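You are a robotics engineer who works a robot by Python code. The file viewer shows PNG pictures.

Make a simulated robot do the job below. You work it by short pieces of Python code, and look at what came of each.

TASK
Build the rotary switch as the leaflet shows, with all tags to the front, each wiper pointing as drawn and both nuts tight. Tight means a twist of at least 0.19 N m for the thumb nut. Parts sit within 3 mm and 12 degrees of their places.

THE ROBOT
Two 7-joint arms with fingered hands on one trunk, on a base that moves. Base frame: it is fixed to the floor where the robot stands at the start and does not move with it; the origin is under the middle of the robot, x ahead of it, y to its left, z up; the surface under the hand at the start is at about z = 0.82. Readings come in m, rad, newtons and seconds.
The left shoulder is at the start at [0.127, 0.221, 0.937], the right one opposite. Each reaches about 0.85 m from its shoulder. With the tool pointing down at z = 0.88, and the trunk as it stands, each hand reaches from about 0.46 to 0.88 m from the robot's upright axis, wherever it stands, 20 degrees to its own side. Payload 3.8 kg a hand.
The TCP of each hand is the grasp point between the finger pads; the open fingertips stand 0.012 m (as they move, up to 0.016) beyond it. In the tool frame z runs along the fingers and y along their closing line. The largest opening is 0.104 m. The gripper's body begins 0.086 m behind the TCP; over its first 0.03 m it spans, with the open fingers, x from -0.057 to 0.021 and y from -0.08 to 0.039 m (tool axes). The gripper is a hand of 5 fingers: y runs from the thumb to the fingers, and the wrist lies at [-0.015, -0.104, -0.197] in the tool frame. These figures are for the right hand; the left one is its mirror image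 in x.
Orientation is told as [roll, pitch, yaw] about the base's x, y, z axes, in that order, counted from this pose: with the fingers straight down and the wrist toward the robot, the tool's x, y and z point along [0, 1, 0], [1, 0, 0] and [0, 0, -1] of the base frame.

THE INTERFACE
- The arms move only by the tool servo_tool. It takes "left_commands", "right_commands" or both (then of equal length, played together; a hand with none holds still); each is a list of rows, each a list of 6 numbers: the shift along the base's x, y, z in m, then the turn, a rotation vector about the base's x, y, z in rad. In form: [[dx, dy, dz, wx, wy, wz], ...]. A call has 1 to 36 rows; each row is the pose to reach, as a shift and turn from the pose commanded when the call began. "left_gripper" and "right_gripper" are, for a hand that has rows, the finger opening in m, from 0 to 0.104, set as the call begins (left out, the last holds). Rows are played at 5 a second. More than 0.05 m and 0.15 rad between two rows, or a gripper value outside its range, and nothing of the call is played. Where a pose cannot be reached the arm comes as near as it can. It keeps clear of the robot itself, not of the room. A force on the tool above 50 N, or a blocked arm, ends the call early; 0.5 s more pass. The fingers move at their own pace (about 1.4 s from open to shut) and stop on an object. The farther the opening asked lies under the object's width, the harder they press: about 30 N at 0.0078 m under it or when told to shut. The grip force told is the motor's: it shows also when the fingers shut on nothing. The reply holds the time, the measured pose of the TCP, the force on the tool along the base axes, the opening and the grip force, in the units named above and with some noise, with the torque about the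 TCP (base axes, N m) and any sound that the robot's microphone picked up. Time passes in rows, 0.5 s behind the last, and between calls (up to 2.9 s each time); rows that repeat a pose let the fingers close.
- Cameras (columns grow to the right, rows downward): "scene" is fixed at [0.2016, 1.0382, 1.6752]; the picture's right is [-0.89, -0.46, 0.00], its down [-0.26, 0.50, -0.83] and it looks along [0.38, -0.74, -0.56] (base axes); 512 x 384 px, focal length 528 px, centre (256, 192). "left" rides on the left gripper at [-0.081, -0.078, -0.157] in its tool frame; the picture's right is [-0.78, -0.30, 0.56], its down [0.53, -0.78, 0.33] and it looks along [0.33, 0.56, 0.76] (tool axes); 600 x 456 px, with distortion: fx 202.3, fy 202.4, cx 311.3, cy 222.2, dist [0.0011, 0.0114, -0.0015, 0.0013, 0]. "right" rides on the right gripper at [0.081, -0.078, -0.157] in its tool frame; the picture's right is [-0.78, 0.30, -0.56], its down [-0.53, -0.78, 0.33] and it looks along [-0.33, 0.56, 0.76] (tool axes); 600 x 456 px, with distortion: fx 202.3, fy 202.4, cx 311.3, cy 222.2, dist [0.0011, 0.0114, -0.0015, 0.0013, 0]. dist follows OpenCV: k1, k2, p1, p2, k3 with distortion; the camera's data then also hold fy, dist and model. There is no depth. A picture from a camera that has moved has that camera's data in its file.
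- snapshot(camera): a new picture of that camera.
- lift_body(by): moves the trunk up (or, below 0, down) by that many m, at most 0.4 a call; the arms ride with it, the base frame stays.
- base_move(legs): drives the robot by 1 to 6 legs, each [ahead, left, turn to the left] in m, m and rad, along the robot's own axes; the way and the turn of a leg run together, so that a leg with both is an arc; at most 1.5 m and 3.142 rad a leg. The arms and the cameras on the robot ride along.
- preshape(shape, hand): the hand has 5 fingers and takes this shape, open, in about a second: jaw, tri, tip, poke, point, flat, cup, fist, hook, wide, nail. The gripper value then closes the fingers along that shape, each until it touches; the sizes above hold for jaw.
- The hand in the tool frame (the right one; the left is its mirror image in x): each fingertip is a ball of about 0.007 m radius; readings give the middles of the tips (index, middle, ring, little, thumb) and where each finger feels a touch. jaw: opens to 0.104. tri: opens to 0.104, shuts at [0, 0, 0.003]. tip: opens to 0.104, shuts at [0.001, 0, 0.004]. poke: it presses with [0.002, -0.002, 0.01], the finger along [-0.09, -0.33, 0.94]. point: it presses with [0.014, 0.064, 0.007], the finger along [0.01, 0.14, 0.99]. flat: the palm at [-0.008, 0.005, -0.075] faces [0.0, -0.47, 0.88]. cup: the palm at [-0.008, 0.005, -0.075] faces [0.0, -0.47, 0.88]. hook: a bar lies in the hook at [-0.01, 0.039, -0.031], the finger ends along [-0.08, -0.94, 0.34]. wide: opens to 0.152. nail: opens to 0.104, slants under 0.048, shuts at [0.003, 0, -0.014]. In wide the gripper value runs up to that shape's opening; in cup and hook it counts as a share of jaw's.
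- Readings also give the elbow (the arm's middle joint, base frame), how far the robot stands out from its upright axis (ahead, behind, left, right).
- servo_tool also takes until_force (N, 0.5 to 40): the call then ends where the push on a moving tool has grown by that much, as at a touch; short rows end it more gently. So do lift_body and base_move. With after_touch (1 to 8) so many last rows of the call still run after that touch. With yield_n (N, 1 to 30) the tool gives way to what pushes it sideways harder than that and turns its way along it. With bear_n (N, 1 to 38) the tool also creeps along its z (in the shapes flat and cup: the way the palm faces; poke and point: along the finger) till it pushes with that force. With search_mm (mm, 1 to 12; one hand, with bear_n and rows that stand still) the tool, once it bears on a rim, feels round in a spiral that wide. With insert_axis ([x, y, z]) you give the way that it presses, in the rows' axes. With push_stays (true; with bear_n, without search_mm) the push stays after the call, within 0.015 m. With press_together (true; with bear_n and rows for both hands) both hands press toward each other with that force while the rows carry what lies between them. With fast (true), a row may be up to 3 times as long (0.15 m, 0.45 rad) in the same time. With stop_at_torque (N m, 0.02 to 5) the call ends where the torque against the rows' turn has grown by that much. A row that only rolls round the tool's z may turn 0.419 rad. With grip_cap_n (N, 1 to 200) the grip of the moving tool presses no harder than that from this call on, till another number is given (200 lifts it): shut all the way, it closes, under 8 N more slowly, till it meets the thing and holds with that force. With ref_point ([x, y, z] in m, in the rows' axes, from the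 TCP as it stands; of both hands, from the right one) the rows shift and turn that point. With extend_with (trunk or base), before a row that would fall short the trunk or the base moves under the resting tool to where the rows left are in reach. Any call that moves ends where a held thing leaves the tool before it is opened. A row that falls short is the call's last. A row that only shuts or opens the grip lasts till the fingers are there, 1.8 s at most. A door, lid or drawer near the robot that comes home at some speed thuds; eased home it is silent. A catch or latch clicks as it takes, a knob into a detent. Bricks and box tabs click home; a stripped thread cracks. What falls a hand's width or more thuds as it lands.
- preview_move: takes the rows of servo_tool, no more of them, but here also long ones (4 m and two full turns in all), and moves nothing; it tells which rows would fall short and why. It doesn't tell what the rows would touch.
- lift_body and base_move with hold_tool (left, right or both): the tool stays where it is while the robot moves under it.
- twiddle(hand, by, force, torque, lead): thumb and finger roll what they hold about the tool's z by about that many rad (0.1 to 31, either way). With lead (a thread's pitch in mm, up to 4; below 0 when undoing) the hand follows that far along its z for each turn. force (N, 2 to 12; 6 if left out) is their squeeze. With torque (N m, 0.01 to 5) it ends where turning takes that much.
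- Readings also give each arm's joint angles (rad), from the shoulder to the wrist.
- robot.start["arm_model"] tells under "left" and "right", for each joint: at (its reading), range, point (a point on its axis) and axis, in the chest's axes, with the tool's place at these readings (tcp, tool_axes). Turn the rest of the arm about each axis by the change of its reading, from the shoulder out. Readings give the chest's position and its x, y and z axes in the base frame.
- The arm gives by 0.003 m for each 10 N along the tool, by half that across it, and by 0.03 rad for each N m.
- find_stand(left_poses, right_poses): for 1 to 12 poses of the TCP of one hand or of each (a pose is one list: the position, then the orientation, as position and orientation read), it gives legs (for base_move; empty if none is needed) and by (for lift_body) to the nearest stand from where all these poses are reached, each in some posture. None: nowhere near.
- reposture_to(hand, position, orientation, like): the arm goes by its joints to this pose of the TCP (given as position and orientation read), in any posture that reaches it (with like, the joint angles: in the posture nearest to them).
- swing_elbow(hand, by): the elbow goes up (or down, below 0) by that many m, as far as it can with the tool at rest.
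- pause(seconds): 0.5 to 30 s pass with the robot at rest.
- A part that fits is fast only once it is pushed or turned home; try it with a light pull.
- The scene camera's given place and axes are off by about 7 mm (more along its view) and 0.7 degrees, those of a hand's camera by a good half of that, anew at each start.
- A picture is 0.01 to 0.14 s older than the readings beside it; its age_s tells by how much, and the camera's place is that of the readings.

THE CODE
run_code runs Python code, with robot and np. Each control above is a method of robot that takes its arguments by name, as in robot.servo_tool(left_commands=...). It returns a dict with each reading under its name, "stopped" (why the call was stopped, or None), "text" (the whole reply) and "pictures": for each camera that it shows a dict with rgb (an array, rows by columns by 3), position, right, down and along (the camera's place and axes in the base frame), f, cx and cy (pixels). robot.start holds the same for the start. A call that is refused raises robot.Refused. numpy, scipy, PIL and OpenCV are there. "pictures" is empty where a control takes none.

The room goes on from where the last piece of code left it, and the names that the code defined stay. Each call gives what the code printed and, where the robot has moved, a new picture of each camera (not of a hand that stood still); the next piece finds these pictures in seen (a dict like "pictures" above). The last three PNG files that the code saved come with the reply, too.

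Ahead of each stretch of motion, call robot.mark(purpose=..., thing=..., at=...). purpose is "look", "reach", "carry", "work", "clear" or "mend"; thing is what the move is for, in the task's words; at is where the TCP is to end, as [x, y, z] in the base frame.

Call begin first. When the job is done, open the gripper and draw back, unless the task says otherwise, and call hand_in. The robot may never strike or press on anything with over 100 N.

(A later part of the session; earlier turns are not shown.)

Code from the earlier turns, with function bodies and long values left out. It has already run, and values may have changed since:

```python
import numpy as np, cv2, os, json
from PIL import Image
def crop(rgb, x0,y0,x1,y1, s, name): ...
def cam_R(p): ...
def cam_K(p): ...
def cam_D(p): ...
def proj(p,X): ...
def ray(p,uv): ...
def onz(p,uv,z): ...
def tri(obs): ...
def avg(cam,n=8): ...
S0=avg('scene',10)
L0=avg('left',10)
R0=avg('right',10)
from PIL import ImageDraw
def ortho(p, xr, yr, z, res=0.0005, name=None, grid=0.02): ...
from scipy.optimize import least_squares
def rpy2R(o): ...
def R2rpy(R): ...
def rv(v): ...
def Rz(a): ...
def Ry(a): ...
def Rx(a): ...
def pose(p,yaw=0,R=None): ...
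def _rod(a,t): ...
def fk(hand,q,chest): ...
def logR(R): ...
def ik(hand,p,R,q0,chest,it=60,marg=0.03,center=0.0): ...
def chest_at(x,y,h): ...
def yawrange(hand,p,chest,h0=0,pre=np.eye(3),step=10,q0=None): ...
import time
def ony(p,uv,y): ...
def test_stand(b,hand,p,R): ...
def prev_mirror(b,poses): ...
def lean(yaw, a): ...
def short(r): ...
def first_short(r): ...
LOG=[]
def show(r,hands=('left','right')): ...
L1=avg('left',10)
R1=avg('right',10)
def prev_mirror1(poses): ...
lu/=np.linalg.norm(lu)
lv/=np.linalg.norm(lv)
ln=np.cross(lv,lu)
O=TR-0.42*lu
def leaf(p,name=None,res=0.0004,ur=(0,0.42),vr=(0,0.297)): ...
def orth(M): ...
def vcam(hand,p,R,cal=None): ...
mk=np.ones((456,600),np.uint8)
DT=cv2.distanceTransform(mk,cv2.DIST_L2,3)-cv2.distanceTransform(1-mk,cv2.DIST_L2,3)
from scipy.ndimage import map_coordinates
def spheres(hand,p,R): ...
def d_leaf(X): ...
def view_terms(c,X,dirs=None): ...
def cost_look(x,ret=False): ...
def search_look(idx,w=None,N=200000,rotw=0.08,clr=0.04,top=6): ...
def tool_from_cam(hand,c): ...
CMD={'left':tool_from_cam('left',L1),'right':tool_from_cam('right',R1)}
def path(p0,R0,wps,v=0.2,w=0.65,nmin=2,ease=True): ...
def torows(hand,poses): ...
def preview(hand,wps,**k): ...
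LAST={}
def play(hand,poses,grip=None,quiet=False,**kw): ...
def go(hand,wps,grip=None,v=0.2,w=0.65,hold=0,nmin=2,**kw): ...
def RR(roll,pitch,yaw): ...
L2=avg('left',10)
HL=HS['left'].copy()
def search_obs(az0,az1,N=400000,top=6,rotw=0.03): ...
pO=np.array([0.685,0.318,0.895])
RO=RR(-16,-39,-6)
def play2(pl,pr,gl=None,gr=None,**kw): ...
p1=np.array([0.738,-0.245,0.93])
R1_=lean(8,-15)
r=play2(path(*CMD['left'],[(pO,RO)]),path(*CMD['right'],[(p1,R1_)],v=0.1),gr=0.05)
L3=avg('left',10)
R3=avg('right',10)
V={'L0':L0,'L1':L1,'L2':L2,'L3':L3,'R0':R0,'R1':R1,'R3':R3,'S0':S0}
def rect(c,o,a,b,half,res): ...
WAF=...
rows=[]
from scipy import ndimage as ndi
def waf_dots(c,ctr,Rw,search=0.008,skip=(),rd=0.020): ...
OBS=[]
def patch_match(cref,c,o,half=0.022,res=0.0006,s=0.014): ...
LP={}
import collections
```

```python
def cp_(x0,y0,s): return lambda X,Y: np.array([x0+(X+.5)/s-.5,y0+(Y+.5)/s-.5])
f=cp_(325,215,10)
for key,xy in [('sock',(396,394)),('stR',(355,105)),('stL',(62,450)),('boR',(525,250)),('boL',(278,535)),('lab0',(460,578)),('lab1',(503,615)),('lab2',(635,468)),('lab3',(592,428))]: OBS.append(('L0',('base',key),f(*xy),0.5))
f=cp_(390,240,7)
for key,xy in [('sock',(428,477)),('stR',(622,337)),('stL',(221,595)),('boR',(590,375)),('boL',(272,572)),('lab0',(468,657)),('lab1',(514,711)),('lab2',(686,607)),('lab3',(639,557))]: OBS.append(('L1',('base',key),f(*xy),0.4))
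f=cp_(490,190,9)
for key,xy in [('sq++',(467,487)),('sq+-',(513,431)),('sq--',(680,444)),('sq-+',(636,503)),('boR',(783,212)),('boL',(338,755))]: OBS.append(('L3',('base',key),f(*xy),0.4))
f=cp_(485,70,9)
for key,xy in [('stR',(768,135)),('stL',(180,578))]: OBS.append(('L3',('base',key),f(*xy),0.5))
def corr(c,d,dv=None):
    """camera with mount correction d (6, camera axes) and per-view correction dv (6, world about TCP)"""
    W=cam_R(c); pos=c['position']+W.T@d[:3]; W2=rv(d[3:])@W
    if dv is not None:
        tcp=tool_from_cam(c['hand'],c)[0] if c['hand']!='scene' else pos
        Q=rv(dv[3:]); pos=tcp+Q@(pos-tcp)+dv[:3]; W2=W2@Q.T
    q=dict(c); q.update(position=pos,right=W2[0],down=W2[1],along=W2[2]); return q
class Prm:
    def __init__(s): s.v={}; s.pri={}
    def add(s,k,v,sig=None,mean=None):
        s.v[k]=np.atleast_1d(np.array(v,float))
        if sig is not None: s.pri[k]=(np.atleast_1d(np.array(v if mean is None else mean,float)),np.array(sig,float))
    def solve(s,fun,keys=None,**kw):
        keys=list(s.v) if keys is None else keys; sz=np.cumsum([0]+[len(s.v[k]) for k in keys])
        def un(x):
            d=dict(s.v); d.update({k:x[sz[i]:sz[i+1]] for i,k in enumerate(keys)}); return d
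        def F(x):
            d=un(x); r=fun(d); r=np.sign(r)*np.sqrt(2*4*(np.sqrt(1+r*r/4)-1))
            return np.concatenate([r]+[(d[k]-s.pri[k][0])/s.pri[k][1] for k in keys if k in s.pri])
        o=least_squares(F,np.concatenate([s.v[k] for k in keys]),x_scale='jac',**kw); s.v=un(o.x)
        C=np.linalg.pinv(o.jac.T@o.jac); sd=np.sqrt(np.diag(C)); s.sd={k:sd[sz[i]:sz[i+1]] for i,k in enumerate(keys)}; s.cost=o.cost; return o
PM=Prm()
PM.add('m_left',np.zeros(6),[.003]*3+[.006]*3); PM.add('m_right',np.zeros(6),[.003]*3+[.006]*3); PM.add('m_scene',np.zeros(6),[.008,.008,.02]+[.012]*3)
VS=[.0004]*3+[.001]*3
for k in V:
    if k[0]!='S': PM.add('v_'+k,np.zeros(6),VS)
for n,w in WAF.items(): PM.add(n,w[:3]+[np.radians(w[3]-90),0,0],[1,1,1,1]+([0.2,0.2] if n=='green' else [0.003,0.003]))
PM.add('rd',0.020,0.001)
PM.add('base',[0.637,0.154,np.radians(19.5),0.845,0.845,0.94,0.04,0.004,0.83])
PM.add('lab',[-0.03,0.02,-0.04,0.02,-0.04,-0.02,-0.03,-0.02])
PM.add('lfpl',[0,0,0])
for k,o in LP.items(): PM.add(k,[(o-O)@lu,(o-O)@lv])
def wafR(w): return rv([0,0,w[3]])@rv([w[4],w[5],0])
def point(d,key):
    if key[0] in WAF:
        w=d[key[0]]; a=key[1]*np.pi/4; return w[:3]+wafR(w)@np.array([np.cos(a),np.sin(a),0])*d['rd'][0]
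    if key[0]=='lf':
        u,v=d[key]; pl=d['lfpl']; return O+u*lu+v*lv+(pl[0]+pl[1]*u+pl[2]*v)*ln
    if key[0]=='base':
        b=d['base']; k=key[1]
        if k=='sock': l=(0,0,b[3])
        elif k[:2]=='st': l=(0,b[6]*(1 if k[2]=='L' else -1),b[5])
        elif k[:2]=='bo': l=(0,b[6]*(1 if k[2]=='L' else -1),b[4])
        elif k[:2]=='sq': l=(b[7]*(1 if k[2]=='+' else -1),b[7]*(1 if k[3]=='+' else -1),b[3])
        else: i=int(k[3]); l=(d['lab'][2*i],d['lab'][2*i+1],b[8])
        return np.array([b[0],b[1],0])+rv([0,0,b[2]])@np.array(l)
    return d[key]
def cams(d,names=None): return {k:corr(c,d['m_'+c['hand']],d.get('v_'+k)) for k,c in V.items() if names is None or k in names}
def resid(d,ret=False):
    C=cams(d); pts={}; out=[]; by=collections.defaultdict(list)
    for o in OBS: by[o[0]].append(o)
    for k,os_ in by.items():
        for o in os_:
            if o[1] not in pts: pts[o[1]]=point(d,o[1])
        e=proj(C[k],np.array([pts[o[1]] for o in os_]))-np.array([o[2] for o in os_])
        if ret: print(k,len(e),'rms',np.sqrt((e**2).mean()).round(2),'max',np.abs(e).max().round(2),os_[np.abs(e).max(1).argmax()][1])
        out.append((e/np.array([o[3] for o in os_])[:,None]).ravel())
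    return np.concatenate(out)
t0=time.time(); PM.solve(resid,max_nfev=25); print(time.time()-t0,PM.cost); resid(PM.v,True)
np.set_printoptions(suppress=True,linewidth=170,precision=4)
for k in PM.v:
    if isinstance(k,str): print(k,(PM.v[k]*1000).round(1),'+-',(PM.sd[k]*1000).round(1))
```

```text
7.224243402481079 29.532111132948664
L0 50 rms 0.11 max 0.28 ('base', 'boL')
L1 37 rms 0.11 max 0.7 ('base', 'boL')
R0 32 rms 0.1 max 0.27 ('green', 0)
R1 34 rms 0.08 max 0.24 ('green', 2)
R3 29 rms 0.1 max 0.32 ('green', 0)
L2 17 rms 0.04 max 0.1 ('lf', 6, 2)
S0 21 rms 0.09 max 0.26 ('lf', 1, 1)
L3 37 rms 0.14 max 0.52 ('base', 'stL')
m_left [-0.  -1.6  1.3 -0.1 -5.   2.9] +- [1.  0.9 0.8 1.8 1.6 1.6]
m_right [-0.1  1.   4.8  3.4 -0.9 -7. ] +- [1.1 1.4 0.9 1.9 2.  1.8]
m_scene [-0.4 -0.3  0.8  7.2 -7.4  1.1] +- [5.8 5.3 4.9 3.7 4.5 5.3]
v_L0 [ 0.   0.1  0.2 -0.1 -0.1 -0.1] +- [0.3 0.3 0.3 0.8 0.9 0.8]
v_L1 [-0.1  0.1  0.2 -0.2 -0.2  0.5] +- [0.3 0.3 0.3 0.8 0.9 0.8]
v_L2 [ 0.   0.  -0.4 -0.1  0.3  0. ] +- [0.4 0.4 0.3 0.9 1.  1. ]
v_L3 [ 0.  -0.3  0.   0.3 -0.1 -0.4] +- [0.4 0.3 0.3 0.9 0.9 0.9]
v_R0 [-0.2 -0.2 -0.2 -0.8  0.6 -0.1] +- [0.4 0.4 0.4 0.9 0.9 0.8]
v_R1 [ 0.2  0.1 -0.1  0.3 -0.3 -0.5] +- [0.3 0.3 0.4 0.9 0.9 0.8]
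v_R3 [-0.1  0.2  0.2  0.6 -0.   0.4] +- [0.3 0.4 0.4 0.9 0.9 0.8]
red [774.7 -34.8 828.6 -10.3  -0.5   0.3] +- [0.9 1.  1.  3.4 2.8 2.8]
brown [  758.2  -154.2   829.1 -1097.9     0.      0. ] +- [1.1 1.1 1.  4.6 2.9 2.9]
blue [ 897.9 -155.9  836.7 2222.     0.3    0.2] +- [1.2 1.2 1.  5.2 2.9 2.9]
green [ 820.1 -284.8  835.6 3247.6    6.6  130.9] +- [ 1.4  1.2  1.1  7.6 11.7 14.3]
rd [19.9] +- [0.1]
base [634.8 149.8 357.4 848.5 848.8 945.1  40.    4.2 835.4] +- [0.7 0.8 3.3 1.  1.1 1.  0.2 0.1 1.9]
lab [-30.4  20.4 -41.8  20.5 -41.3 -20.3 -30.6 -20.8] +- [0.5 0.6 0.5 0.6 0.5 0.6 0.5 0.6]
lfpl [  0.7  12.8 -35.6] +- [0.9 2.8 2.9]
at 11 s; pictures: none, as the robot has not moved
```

```python
C=cams(PM.v)
def overlay(c,curves,box=None,s=6,name=None,pad=12,gamma=1.0,dots=True):
    uvs=[proj(c,np.asarray(cv_)) for cv_ in curves]
    if box is None:
        al=np.vstack(uvs); box=(int(al[:,0].min()-pad),int(al[:,1].min()-pad),int(al[:,0].max()+pad),int(al[:,1].max()+pad))
    x0,y0,x1,y1=box
    im=(255*(np.clip(c['f32'],0,255)/255.)**gamma).astype(np.uint8)
    I=Image.fromarray(im).crop(box).resize(((x1-x0)*s,(y1-y0)*s),Image.BICUBIC); d=ImageDraw.Draw(I)
    for uv in uvs:
        q=(uv-[x0,y0]+.5)*s-.5
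        if dots:
            for a in q: d.ellipse([a[0]-1,a[1]-1,a[0]+1,a[1]+1],fill=(0,255,255))
        else: d.line([tuple(a) for a in q],fill=(0,255,255))
    if name: I.save(name)
    return I
def tile(ims,name,W=1400):
    x=y=0;h=0;pos=[]
    for I in ims:
        if x+I.width>W and x>0: x=0;y+=h+4;h=0
        pos.append((x,y)); x+=I.width+4; h=max(h,I.height)
    out=Image.new('RGB',(max(p[0]+I.width for p,I in zip(pos,ims)),y+h))
    for p,I in zip(pos,ims): out.paste(I,p)
    out.save(name)
def seg(a,b,n=12,trim=0.0):
    a=np.array(a,float);b=np.array(b,float); return a+np.linspace(trim,1-trim,n)[:,None]*(b-a)
def arc(c,r,a0=0,a1=360,n=24,R=np.eye(3)):
    a=np.radians(np.linspace(a0,a1,n,endpoint=(a1-a0)<360)); return np.array(c,float)+r*np.c_[np.cos(a),np.sin(a),0*a]@R.T
ims=[]
for k in ['L0','R0','R1','R3']:
    ortho(C[k],(0.70,0.785),(-0.37,-0.2),0.83,res=0.00025,name='t.png',grid=0.02); ims.append(Image.open('t.png').copy())
tile(ims,'a.png')
tile([overlay(C['R3'],[],box=(220,225,310,325),s=8),overlay(C['R3'],[],box=(20,25,170,165),s=5)],'b.png',W=1500)
```

```text
at 11 s; pictures: t.png, a.png, b.png
```

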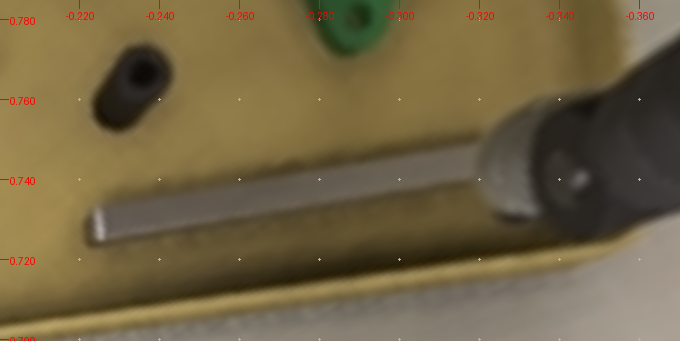

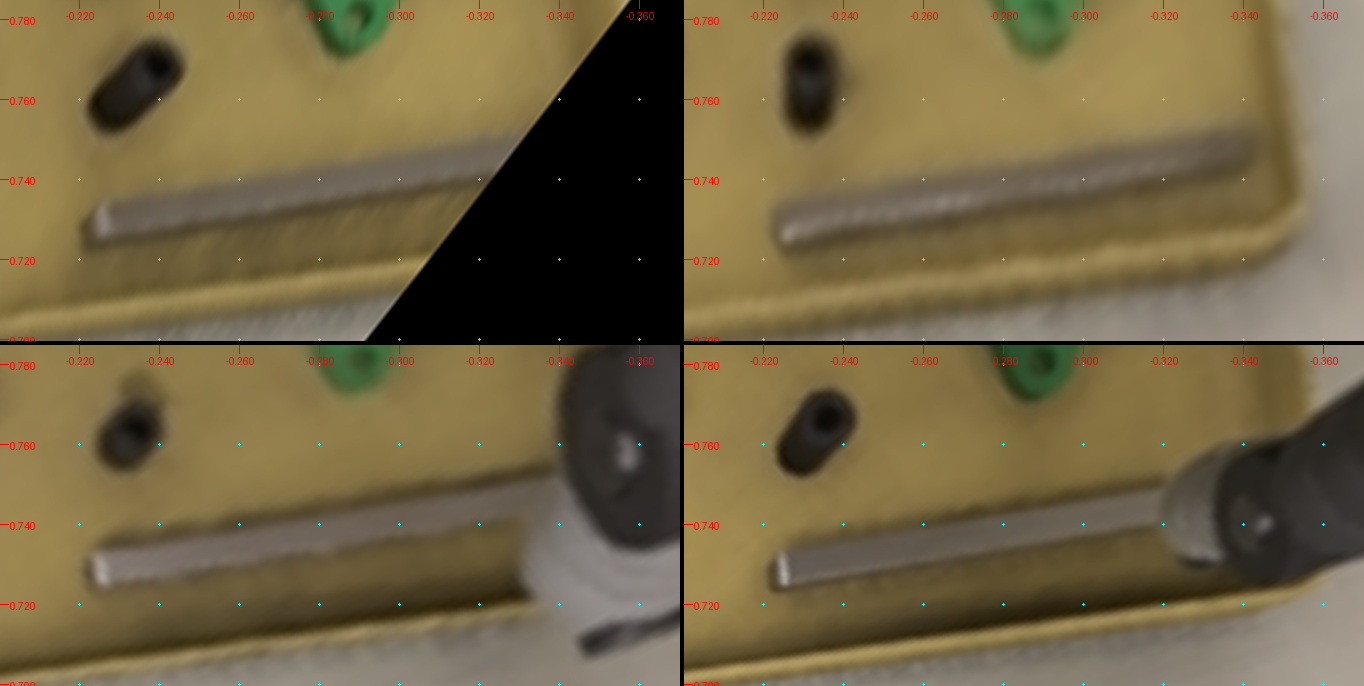

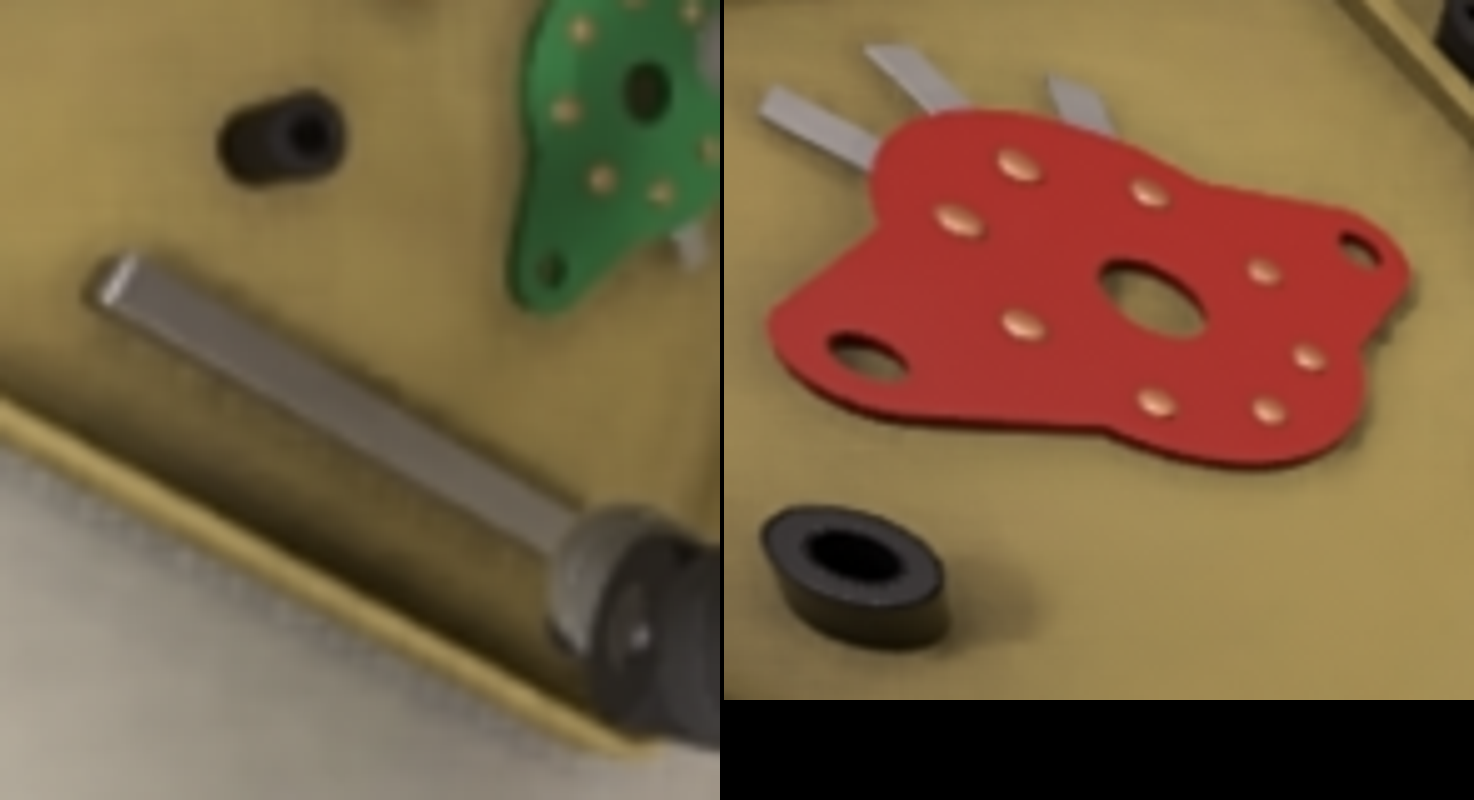

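```python
def sample(c,uv):
    im=c['f32']; return np.stack([map_coordinates(im[...,i],[uv[...,1],uv[...,0]],order=3,mode='nearest',prefilter=False) for i in range(3)],-1)
def find_edges(c,curve,rad=2.0,minG=4,pol=0):
    uv=proj(c,curve); t=np.gradient(uv,axis=0); t/=np.linalg.norm(t,axis=1,keepdims=True)+1e-9; nn=np.c_[t[:,1],-t[:,0]]
    s=np.arange(-rad-0.5,rad+0.51,0.25)
    prof=sum(sample(c,uv[:,None]+s[None,:,None]*nn[:,None]+k*t[:,None]) for k in (-0.5,0.5))/2
    d=(prof[:,4:]-prof[:,:-4]); ss=s[2:-2]
    g=np.linalg.norm(d,axis=2)/np.sqrt(3) if pol==0 else np.clip(pol*d.mean(2),0,None)
    gw=g*np.exp(-0.5*(ss/(1.5*rad))**2); i=gw.argmax(1); idx=np.arange(len(uv))
    # climb to the local maximum of g
    for _ in range(3):
        l=g[idx,np.maximum(i-1,0)]; r_=g[idx,np.minimum(i+1,len(ss)-1)]; i=np.where(l>g[idx,i],np.maximum(i-1,0),np.where(r_>g[idx,i],np.minimum(i+1,len(ss)-1),i))
    ok=(i>0)&(i<len(ss)-1)&(g[idx,i]>minG); i=np.clip(i,1,len(ss)-2)
    l,m,r_=g[idx,i-1],g[idx,i],g[idx,i+1]; off=ss[i]+0.25*np.clip(0.5*(l-r_)/np.minimum(l-2*m+r_,-1e-6),-1,1)
    H,W=c['rgb'].shape[:2]; ok&=(uv[:,0]>2)&(uv[:,0]<W-3)&(uv[:,1]>2)&(uv[:,1]<H-3)
    if 'occ' in c: 
        u=np.clip(uv.round().astype(int),0,[W-1,H-1]); ok&=~c['occ'][u[:,1],u[:,0]]
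    return uv+off[:,None]*nn,nn,ok*np.clip(m/20,0.3,1)
def efit(model,x0,views,sig=None,rads=(3,2,1.5),minG=4,name=None,s=6,gamma=0.8,pad=10,verbose=True):
    """model(x,c)->list of curves; sig: prior sd (0 = fixed)"""
    x=np.array(x0,float); x0=x.copy(); sig=np.full(len(x),1.) if sig is None else np.array(sig,float); fr=sig>0
    for rad in rads:
        M=[[find_edges(c,cv_,rad,minG) for cv_ in model(x,c)] for c in views]
        def F(z):
            xx=x.copy(); xx[fr]=z; out=[]
            for c,Ms in zip(views,M):
                for cv_,(e,nn,w) in zip(model(xx,c),Ms): out.append(((proj(c,cv_)-e)*nn).sum(1)*w/0.3)
            r=np.concatenate(out); r=np.sign(r)*np.sqrt(2.0*np.log1p(r*r/2.0))
            return np.r_[r,(z-x0[fr])/sig[fr]]
        o=least_squares(F,x[fr],x_scale=np.minimum(sig[fr],0.01),max_nfev=15); x[fr]=o.x
    sd=np.zeros(len(x)); sd[fr]=np.sqrt(np.diag(np.linalg.pinv(o.jac.T@o.jac)))
    if verbose: print((x*1000).round(1),'+-',(sd*1000).round(1),'rms',(0.3*np.sqrt(np.mean(o.fun**2))).round(2))
    if name is not None:
        ims=[overlay(c,model(x,c),s=s,gamma=gamma,pad=pad) for c in views]
        if isinstance(name,list): name.extend(ims)
        else: tile(ims,name)
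    return x
def cyl_curves(c,ctr,z0,z1,r,rin=None,top=True,bottom=True,sides=True,near_top=False,n=10,R=np.eye(3)):
    """cylinder along R[:,2] from ctr+z0 to ctr+z1"""
    ctr=np.array(ctr,float); a=R[:,2]; v=R.T@(c['position']-ctr); az=np.degrees(np.arctan2(v[1],v[0])); h=np.degrees(np.arccos(min(r/np.hypot(v[0],v[1]),0.99))) if np.hypot(v[0],v[1])>r else 60
    out=[]; above=v[2]>z1
    if top: out.append(arc(ctr+z1*a,r,az+h+8,az+360-h-8,n,R) if above else arc(ctr+z1*a,r,az-h+8,az+h-8,n,R))
    if near_top: out.append(arc(ctr+z1*a,r,az-h+15,az+h-15,n,R))
    if bottom: out.append(arc(ctr+z0*a,r,az-h+8,az+h-8,n,R))
    if sides:
        for sgn in (1,-1):
            e=R@np.array([np.cos(np.radians(az+sgn*h)),np.sin(np.radians(az+sgn*h)),0])*r; out.append(seg(ctr+z0*a+e,ctr+z1*a+e,max(4,int((z1-z0)/0.002)),0.12))
    if rin: out.append(arc(ctr+z1*a,rin,0,360,n+2,R))
    return out
def m_sp(x,c): return cyl_curves(c,[x[0],x[1],0],x[2],x[2]+x[3],x[4],rin=x[5])
ims=[]
vs=[C[k] for k in ['L0','L1','R0','R1','R3']]
sp1=efit(m_sp,[0.7045,-0.058,0.826,0.014,0.007,0.0035],vs,[.01,.01,.01,.01,.002,.002],rads=(4,3,2,1.5),name=ims)
vs=[C[k] for k in ['L0','R0','R1','R3']]
sp2=efit(m_sp,[0.7615,-0.232,0.826,0.014,0.007,0.0035],vs,[.01,.01,.01,.01,.002,.002],rads=(4,3,2,1.5),name=ims)
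def m_shaft(x,c):
    ctr=x[:3]; R=rv([0,0,x[3]]); w=x[4]/2; Lh=x[5]/2; v=R.T@(c['position']-ctr); out=[]
    P_=lambda a,b,z: ctr+R@np.array([a,b,z]); y1=-Lh*(0.9 if c is C['R0'] else 0.4)
    out.append(seg(P_(w,Lh*.9,w),P_(w,y1,w),14)); zz=-w if (c is C['R0']) else w
    out.append(seg(P_(-w,Lh*.9,zz),P_(-w,y1,zz),14))
    if c is not C['R0']: out.append(seg(P_(-w,Lh,-w),P_(w,Lh,-w),4,0.3))
    else: out.append(seg(P_(-w,-Lh,w),P_(w,-Lh,w),4,0.3)); out.append(seg(P_(-w,Lh,w),P_(w,Lh,w),4,0.3))
    return out
sh=efit(m_shaft,[0.738,-0.283,0.83,np.radians(9.7),0.008,0.12],vs,[.01,.01,.002,.1,.001,.01],rads=(2,1.5),name=ims,s=5)
tile(ims,'a.png')
```

```text
Traceback (most recent call last):
  File "code29", line 54, in <module>
    sp1=efit(m_sp,[0.7045,-0.058,0.826,0.014,0.007,0.0035],vs,[.01,.01,.01,.01,.002,.002],rads=(4,3,2,1.5),name=ims)
  File "code29", line 31, in efit
    o=least_squares(F,x[fr],x_scale=np.minimum(sig[fr],0.01),max_nfev=15); x[fr]=o.x
  File "code29", line 28, in F
    for cv_,(e,nn,w) in zip(model(xx,c),Ms): out.append(((proj(c,cv_)-e)*nn).sum(1)*w/0.3)
                                                          ~~~~~~~~~~~^~
ValueError: operands could not be broadcast together with shapes (6,2) (7,2)
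at 11 s; pictures: none, as the robot has not moved
```

```python
def cyl_curves(c,ctr,z0,z1,r,rin=None,top=True,bottom=True,sides=True,near_top=False,n=10,ns=6,R=np.eye(3)):
    ctr=np.array(ctr,float); a=R[:,2]; v=R.T@(c['position']-ctr); az=np.degrees(np.arctan2(v[1],v[0])); h=np.degrees(np.arccos(min(r/np.hypot(v[0],v[1]),0.5)))
    out=[]; above=v[2]>z1
    if top: out.append(arc(ctr+z1*a,r,az+h+8,az+360-h-8,n,R) if above else arc(ctr+z1*a,r,az-h+8,az+h-8,n,R))
    if near_top: out.append(arc(ctr+z1*a,r,az-h+15,az+h-15,n,R))
    if bottom: out.append(arc(ctr+z0*a,r,az-h+8,az+h-8,n,R))
    if sides:
        for sgn in (1,-1):
            e=R@np.array([np.cos(np.radians(az+sgn*h)),np.sin(np.radians(az+sgn*h)),0])*r; out.append(seg(ctr+z0*a+e,ctr+z1*a+e,ns,0.12))
    if rin: out.append(arc(ctr+z1*a,rin,0,360,n+2,R))
    return out
ims=[]
vs=[C[k] for k in ['L0','L1','R0','R1','R3']]
sp1=efit(m_sp,[0.7045,-0.058,0.826,0.014,0.007,0.0035],vs,[.01,.01,.01,.01,.002,.002],rads=(4,3,2,1.5),name=ims)
vs=[C[k] for k in ['L0','R0','R1','R3']]
sp2=efit(m_sp,[0.7615,-0.232,0.826,0.014,0.007,0.0035],vs,[.01,.01,.01,.01,.002,.002],rads=(4,3,2,1.5),name=ims)
def m_shaft(x,c):
    ctr=x[:3]; R=rv([0,0,x[3]]); w=x[4]/2; Lh=x[5]/2; v=R.T@(c['position']-ctr); out=[]
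    P_=lambda a,b,z: ctr+R@np.array([a,b,z]); y1=-Lh*(0.9 if c is C['R0'] else 0.4)
    out.append(seg(P_(w,Lh*.9,w),P_(w,y1,w),14)); zz=-w if (c is C['R0']) else w
    out.append(seg(P_(-w,Lh*.9,zz),P_(-w,y1,zz),14))
    if c is not C['R0']: out.append(seg(P_(-w,Lh,-w),P_(w,Lh,-w),4,0.3))
    else: out.append(seg(P_(-w,-Lh,w),P_(w,-Lh,w),4,0.3)); out.append(seg(P_(-w,Lh,w),P_(w,Lh,w),4,0.3))
    return out
sh=efit(m_shaft,[0.738,-0.283,0.83,np.radians(9.7),0.008,0.12],vs,[.01,.01,.002,.1,.001,.01],rads=(2,1.5),name=ims,s=5)
tile(ims,'a.png')
```

```text
[708.3 -60.8 826.1  15.1   6.9   6.9] +- [0.  0.1 0.2 0.3 0.  0.1] rms 0.2
[ 761.3 -231.5  825.6   14.6    6.7    6.9] +- [0.1 0.1 0.3 0.3 0.1 0.1] rms 0.15
[ 737.3 -283.7  831.9  164.3    7.9  119.7] +- [0.8 4.4 0.5 3.2 0.2 8.9] rms 0.22
at 11 s; pictures: a.png
```

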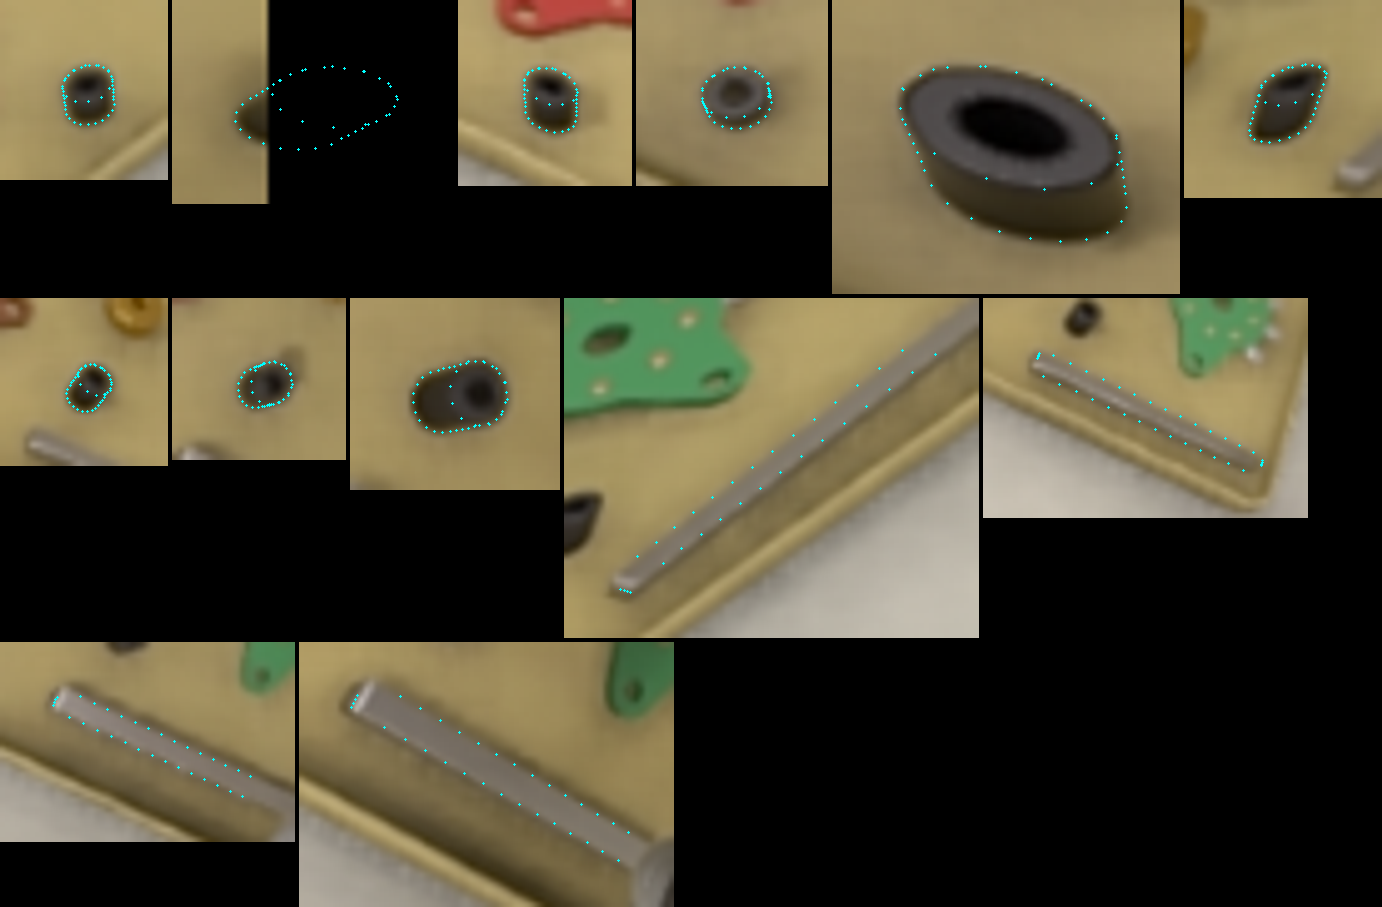

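```python
robot.mark(purpose='reach',thing='the shaft',at=[0.735,-0.255,0.837])
r=robot.preshape(shape='tip',hand='right'); print(r['text'])
R4=avg('right',6); R4['hand']='right'
def calib(c,hand=None):
    c=dict(c); c['hand']=hand or c['hand']; q=corr(c,PM.v['m_'+c['hand']]); 
    if c['hand']!='scene': q['tool']=tool_from_cam(c['hand'],c)
    return q
def tool_view(c,name=None,x=0.003,yr=(-0.08,0.08),zr=(-0.08,0.03),res=0.0002,tips=None,gamma=0.6):
    p,R=c['tool']; Y,Z=np.meshgrid(np.arange(*yr,res),np.arange(*zr,res))
    W=p+np.stack([np.full_like(Y,x),Y,Z],-1)@R.T; uv=proj(c,W).astype(np.float32)
    im=cv2.remap(c['f32'],uv[...,0],uv[...,1],cv2.INTER_CUBIC); I=Image.fromarray((255*(np.clip(im,0,255)/255)**gamma).astype(np.uint8)); d=ImageDraw.Draw(I)
    for gy in np.arange(np.ceil(yr[0]*100)/100,yr[1],0.01):
        for gz in np.arange(np.ceil(zr[0]*100)/100,zr[1],0.01):
            u,v=(gy-yr[0])/res,(gz-zr[0])/res; d.ellipse([u-1,v-1,u+1,v+1],fill=(255,255,0) if abs(gy)>1e-6 and abs(gz)>1e-6 else (255,0,0))
    if tips is not None:
        for t in (tips[0],tips[4]):
            u,v=(t[1]-yr[0])/res,(t[2]-zr[0])/res; q=0.007/res; d.ellipse([u-q,v-q,u+q,v+q],outline=(0,255,255))
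    if name: I.save(name)
    return I
R4=calib(R4); tool_view(R4,'a.png',tips=r['right_fingertips'])
```

```text
t: 12.2
left_position: [0.686, 0.3187, 0.896]
left_orientation: [-0.277, -0.679, -0.106]
left_wrist_force: [-0.8, 0.3, 0.9]
left_torque: [-0.01, 0.0, 0.0]
left_width: 0.0202
left_grasp_force: 0.0
left_shape: jaw
left_fingertips: [[-0.0059, 0.016, 0.0044], [0.011, 0.0168, 0.0043], [0.027, 0.0175, 0.0006], [0.0418, 0.0203, -0.0118], [0.0001, -0.0181, 0.0033]]
left_joint angles: [1.944, 1.693, -1.391, 2.327, 1.272, -0.337, 0.62]
left_elbow: [0.1891, 0.5231, 0.9426]
right_position: [0.7376, -0.2477, 0.9293]
right_orientation: [-0.257, 0.002, 0.139]
right_wrist_force: [0.3, 0.2, -0.5]
right_torque: [-0.01, -0.02, 0.0]
right_width: 0.0905
right_grasp_force: 0.0
right_shape: tip
right_fingertips: [[-0.0004, 0.0582, 0.0012], [-0.0095, -0.0033, -0.0442], [-0.0253, -0.0065, -0.0515], [-0.036, -0.0094, -0.0575], [0.0001, -0.0589, 0.0014]]
right_joint angles: [0.421, 1.953, 0.461, 2.117, 1.545, -1.375, 0.651]
right_elbow: [0.4018, -0.4572, 1.0601]
trunk travel left (down, up): [-0.05, 0.406]
robot x, y, heading: [0.1634, -0.0065, 0.181]
stands out: [0.612, 0.354, 0.582, 0.565]
chest position: [0.252, 0.013, 0.9537]
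chest axes: [[0.896, 0.1616, -0.4136], [-0.1775, 0.9841, 0.0], [0.407, 0.0734, 0.9105]]
stops so far: 1
at 13 s; pictures: scene, right, a.png
```

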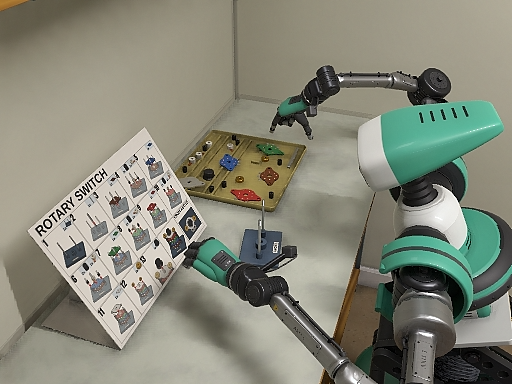

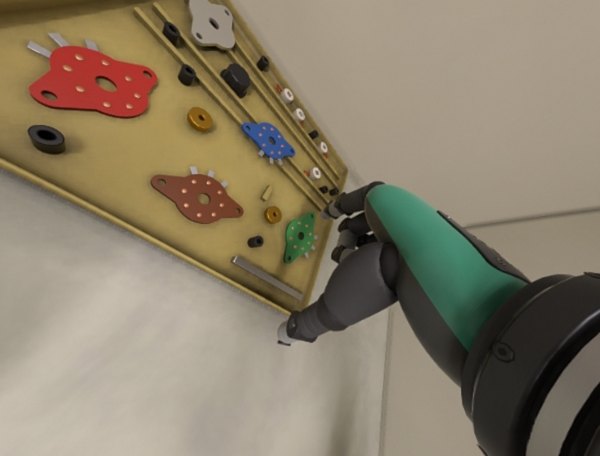

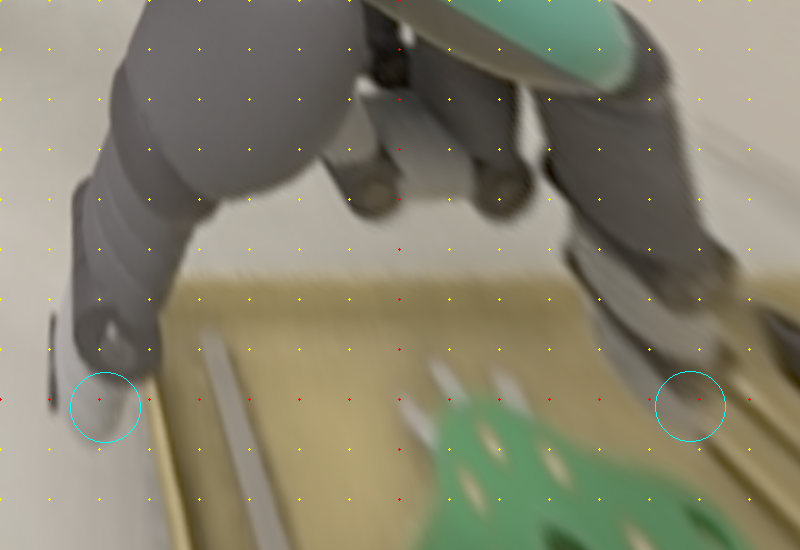

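```python
b=PM.v['base']; A0=np.array([b[0],b[1],0]); AZ=np.degrees(b[2]); ex=Rz(AZ)@[1,0,0]; ey=Rz(AZ)@[0,1,0]
sy=np.degrees(sh[3]); sdir=Rz(sy)@[0,1,0]; sn=Rz(sy)@[1,0,0]; sc=np.array([sh[0],-0.2830,0.830])
gp=sc-0.044*sdir; print(gp,sy,AZ)
for yw in (AZ+90,AZ):
  for a in (-30,-45,-55,-65,-75):
    print(round(yw),a,end=' ')
    preview('right',[(gp+[0,0,0.01],lean(sy,22)),(gp+[0,0,0.15],lean(sy,10)),(A0+[0,0,1.0],lean(yw,a)),(A0+[0,0,0.935],lean(yw,a))])
    X,rr=spheres('right',A0+[0,0,0.94],lean(yw,a)); S=pO+HL[:,:3]@RO.T
    print('    cam',X[-1].round(3),'wrist',X[-2].round(3),'to left hand',(np.linalg.norm(X[:,None]-S[None],axis=2)-rr[:,None]-HL[None,:,3]).min().round(3))
```

```text
[ 0.7445 -0.3264  0.83  ] 9.413729420917964 20.476973835411833
110 -30 31 rows: every row is in reach
    cam [0.523 0.025 1.035] wrist [ 0.582 -0.016  1.155] to left hand 0.084
110 -45 32 rows: every row is in reach
    cam [0.504 0.018 0.994] wrist [ 0.534 -0.034  1.12 ] to left hand 0.082
110 -55 32 rows: every row is in reach
    cam [0.498 0.015 0.964] wrist [ 0.507 -0.044  1.09 ] to left hand 0.081
110 -65 33 rows: right hand would fall short: row 26, 27, 28, 29, 30, 31, 32, 33 (row 26: the arm would meet the robot's body; short by 0.022 m and 0.087 rad; another posture of the arm reaches the last pose; with extend_with the robot looks for a place from which the rows are in reach)
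    cam [0.497 0.015 0.933] wrist [ 0.485 -0.052  1.055] to left hand 0.081
110 -75 34 rows: right hand would fall short: row 26, 27, 28, 29, 30, 31, 32, 33, 34 (row 26: the arm would meet the robot's body; short by 0.016 m and 0.052 rad; another posture of the arm reaches the last pose; with extend_with the robot looks for a place from which the rows are in reach)
    cam [0.5   0.016 0.902] wrist [ 0.469 -0.058  1.017] to left hand 0.082
20 -30 30 rows: right hand would fall short: row 22, 23, 24, 25, 26, 27, 28, 29, 30 (row 22: joint 2 at its end (1 is at the shoulder); short by 0.017 m and 0.017 rad; another posture of the arm reaches the last pose; with extend_with the robot looks for a place from which the rows are in reach)
    cam [0.51  0.262 1.035] wrist [0.469 0.202 1.155] to left hand 0.008
20 -45 30 rows: right hand would fall short: row 22, 23, 24, 25, 26, 27, 28, 29, 30 (row 22: joint 2 at its end (1 is at the shoulder); short by 0.041 m and 0.052 rad; another posture of the arm reaches the last pose; with extend_with the robot looks for a place from which the rows are in reach)
    cam [0.503 0.28  0.994] wrist [0.451 0.251 1.12 ] to left hand -0.033
20 -55 30 rows: right hand would fall short: row 21, 22, 23, 24, 25, 26, 27, 28, 29, 30 (row 21: joint 2 at its end (1 is at the shoulder); short by 0.011 m and 0.017 rad; the last pose is in reach with the trunk moved by 0.05 m; with extend_with the robot looks for a place from which the rows are in reach)
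    cam [0.5   0.286 0.964] wrist [0.441 0.278 1.09 ] to left hand -0.034
20 -65 30 rows: right hand would fall short: row 21, 22, 23, 24, 25, 26, 27, 28, 29, 30 (row 21: joint 2 at its end (1 is at the shoulder); short by 0.024 m and 0.052 rad; the last pose is in reach with the trunk moved by 0.05 m; with extend_with the robot looks for a place from which the rows are in reach)
    cam [0.5   0.288 0.933] wrist [0.433 0.3   1.055] to left hand -0.018
20 -75 30 rows: right hand would fall short: row 21, 22, 23, 24, 25, 26, 27, 28, 29, 30 (row 21: joint 2, 6 at its end (1 is at the shoulder); short by 0.035 m and 0.07 rad; no clear posture reaches the last pose from here; it does with the base -0.071 m ahead and 0.071 to the left; it does with the tool turned by [0.489, 0.175, 0.0] rad about the base axes; with extend_with the robot looks for a place from which
    cam [0.501 0.284 0.902] wrist [0.427 0.315 1.017] to left hand -0.042
at 16 s; pictures: scene
```

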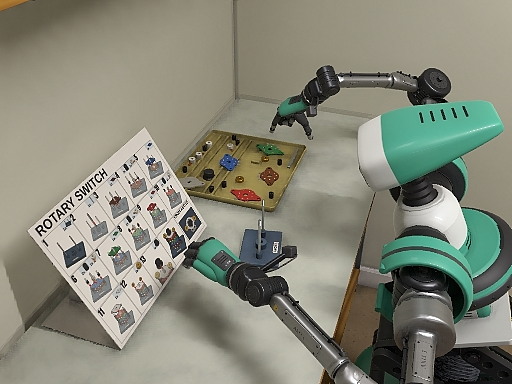

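```python
Rg=lean(sy,35); PINCH=np.array([0.0,0,0.004])
def tcp_for(pt,R,off=None): return np.array(pt)-R@(PINCH if off is None else off)
hov=tcp_for(gp+[0,0,0.027],Rg)
robot.mark(purpose='reach',thing='the shaft',at=list(tcp_for(gp+[0,0,0.003],Rg)))
r=go('right',[(hov,Rg)],grip=0.018,v=0.1,hold=2)
print(r['right_fingertips'],r['right_joint angles'],r['right_elbow'])
def shot(hand,n=6):
    c=avg(hand,n); return calib(c,hand)
R5=shot('right'); print(R5['tool'][0]-CMD['right'][0],np.degrees(logR(R5['tool'][1]@CMD['right'][1].T)))
tool_view(R5,'a.png',x=0.0,yr=(-0.06,0.06),zr=(-0.06,0.04),res=0.000125,tips=r['right_fingertips'])
overlay(R5,m_shaft(sh,R5),box=(170,130,400,340),s=5,name='b.png',gamma=0.7)
```

```text
stopped: None  t 18.8
right p [0.7443, -0.3322, 0.8603] rpy [35.1  0.   9.4] F [-0.9, 0.1, -0.9] T [-0.01, -0.01, 0.01] w 0.0158 g 0.1
   right joints allow a turn about the tool's z of : [2.793, -1.571]
   stops so far : 1
[[0.0, 0.0153, 0.0037], [-0.0082, -0.0035, -0.0471], [-0.0259, -0.0066, -0.0546], [-0.0371, -0.0083, -0.0612], [0.0005, -0.0162, 0.0026]] [0.522, 1.025, 0.637, 1.768, 1.6, -1.63, 0.29] [0.4093, -0.4448, 0.8041]
[-0.001  -0.0012  0.0019] [0.073  0.0201 0.0517]
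at 19 s; pictures: scene, right, a.png, b.png
```

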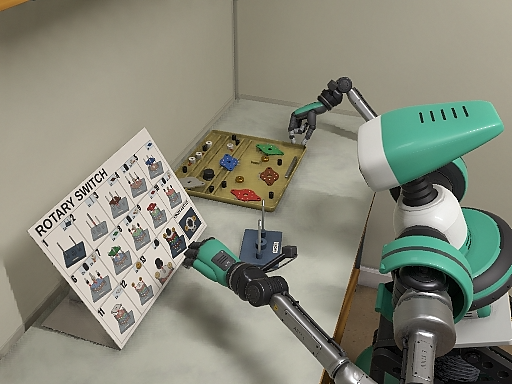

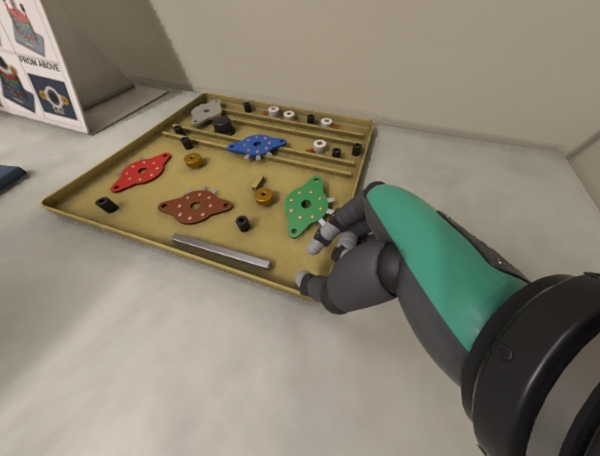

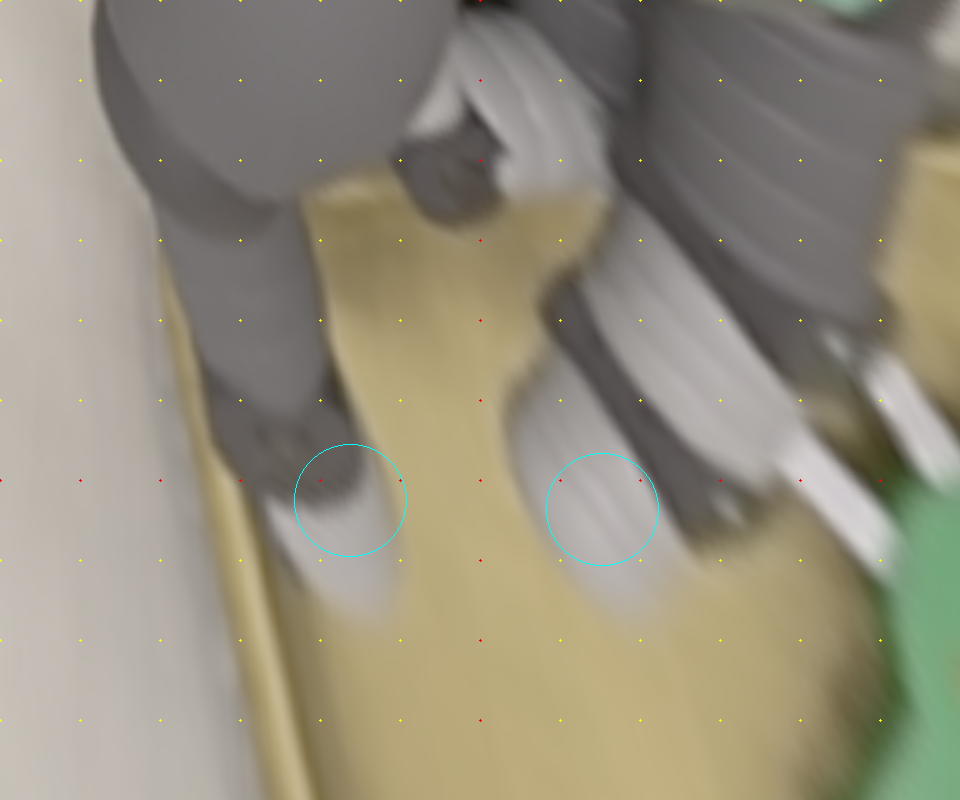

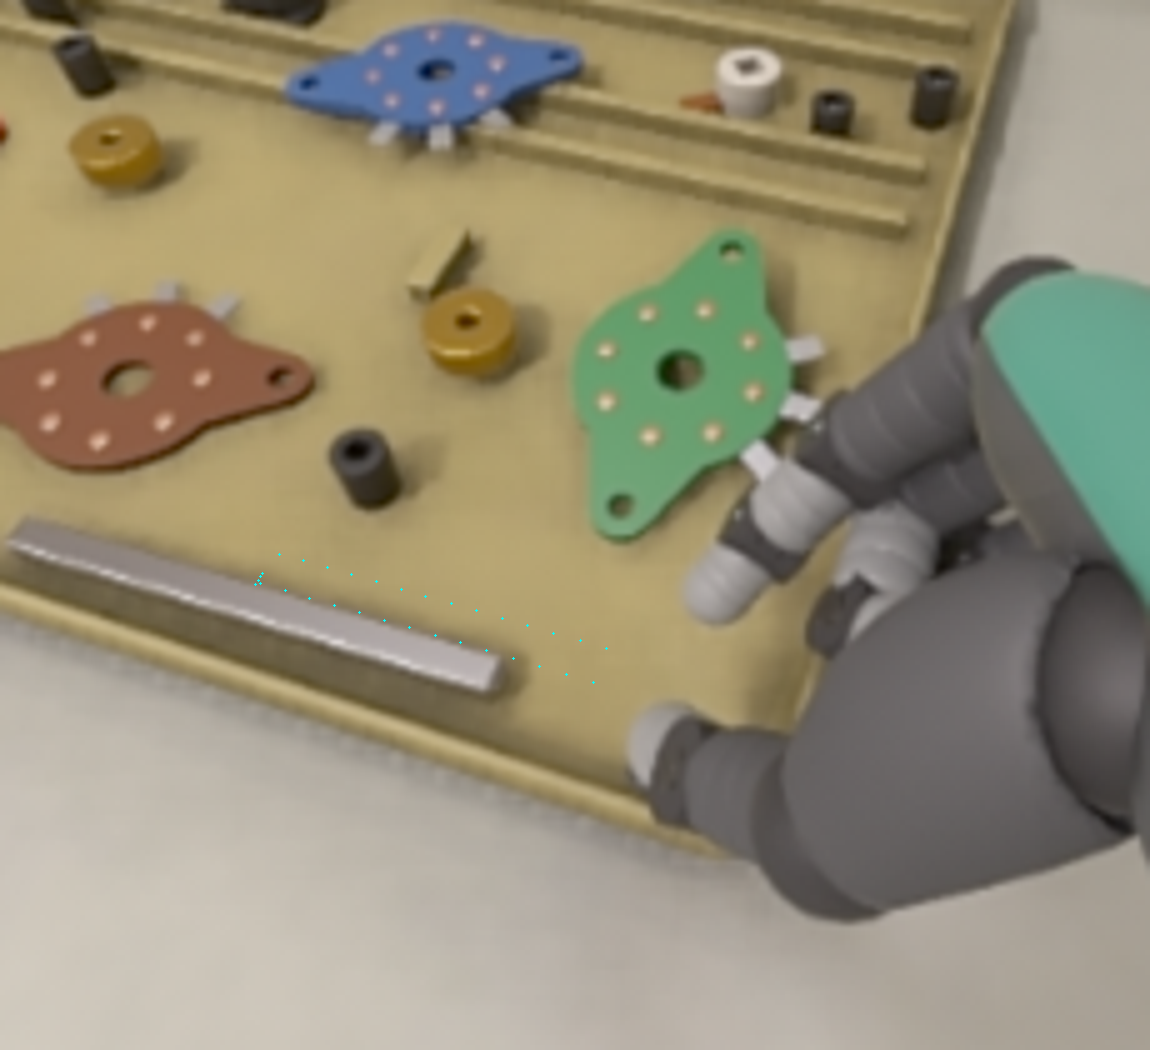

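```python
print(LOG[-1]['text'])
S2=avg('scene',4)
cs=[np.array([point(PM.v,(n,j)) for j in range(8)]) for n in WAF]
cs+=m_sp(sp1,R5)+m_sp(sp2,R5)
overlay(R5,cs,box=(30,80,390,310),s=4,name='a.png',gamma=0.8)
ims=[overlay(c,[],box=(170,110,380,220),s=4) for c in (S0,S2)]
ims+=[overlay(S2,[],box=(280,60,440,220),s=4)]
tile(ims,'b.png',W=1500)
ortho(R5,(0.66,1.04),(-0.38,0.1),0.828,res=0.0004,name='c.png',grid=0.04)
q=LOG[-1]['right_joint angles']; ch=(np.array(LOG[-1]['chest position']),np.array(LOG[-1]['chest axes'])); print(fk('right',q,ch)[2])
```

```text
t: 18.8
left_position: [0.686, 0.3186, 0.896]
left_orientation: [-0.277, -0.679, -0.106]
left_wrist_force: [-0.8, -0.8, 0.3]
left_mean force: [-0.07, -0.29, -0.1]
left_torque: [0.02, 0.02, 0.0]
left_width: 0.0202
left_grasp_force: 0.1
left_shape: jaw
left_fingertips: [[-0.0059, 0.016, 0.0044], [0.011, 0.0168, 0.0043], [0.027, 0.0175, 0.0006], [0.0418, 0.0203, -0.0118], [0.0001, -0.0181, 0.0033]]
left_joint angles: [1.944, 1.693, -1.391, 2.327, 1.272, -0.337, 0.62]
left_elbow: [0.1891, 0.5231, 0.9426]
right_position: [0.7443, -0.3322, 0.8603]
right_orientation: [0.612, 0.0, 0.164]
right_wrist_force: [-0.9, 0.1, -0.9]
right_mean force: [-0.34, -0.09, -0.1]
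right_torque: [-0.01, -0.01, 0.01]
right_width: 0.0158
right_grasp_force: 0.1
right_shape: tip
right_fingertips: [[0.0, 0.0153, 0.0037], [-0.0082, -0.0035, -0.0471], [-0.0259, -0.0066, -0.0546], [-0.0371, -0.0083, -0.0612], [0.0005, -0.0162, 0.0026]]
right_joint angles: [0.522, 1.025, 0.637, 1.768, 1.6, -1.63, 0.29]
right_elbow: [0.4093, -0.4448, 0.8041]
right joints allow a turn about the tool's z of: [2.793, -1.571]
trunk travel left (down, up): [-0.05, 0.406]
robot x, y, heading: [0.1634, -0.0065, 0.181]
stands out: [0.612, 0.354, 0.582, 0.604]
chest position: [0.252, 0.0129, 0.9537]
chest axes: [[0.896, 0.1616, -0.4136], [-0.1774, 0.9841, 0.0001], [0.407, 0.0733, 0.9105]]
stops so far: 1
[[ 0.3145 -0.1303  0.9374]
 [ 0.3267 -0.1983  0.9374]
 [ 0.3443 -0.2713  0.8921]
 [ 0.4088 -0.4464  0.8038]
 [ 0.4968 -0.472   0.8628]
 [ 0.6617 -0.4729  1.0129]
 [ 0.6903 -0.4426  0.9769]]
at 19 s; pictures: a.png, b.png, c.png
```

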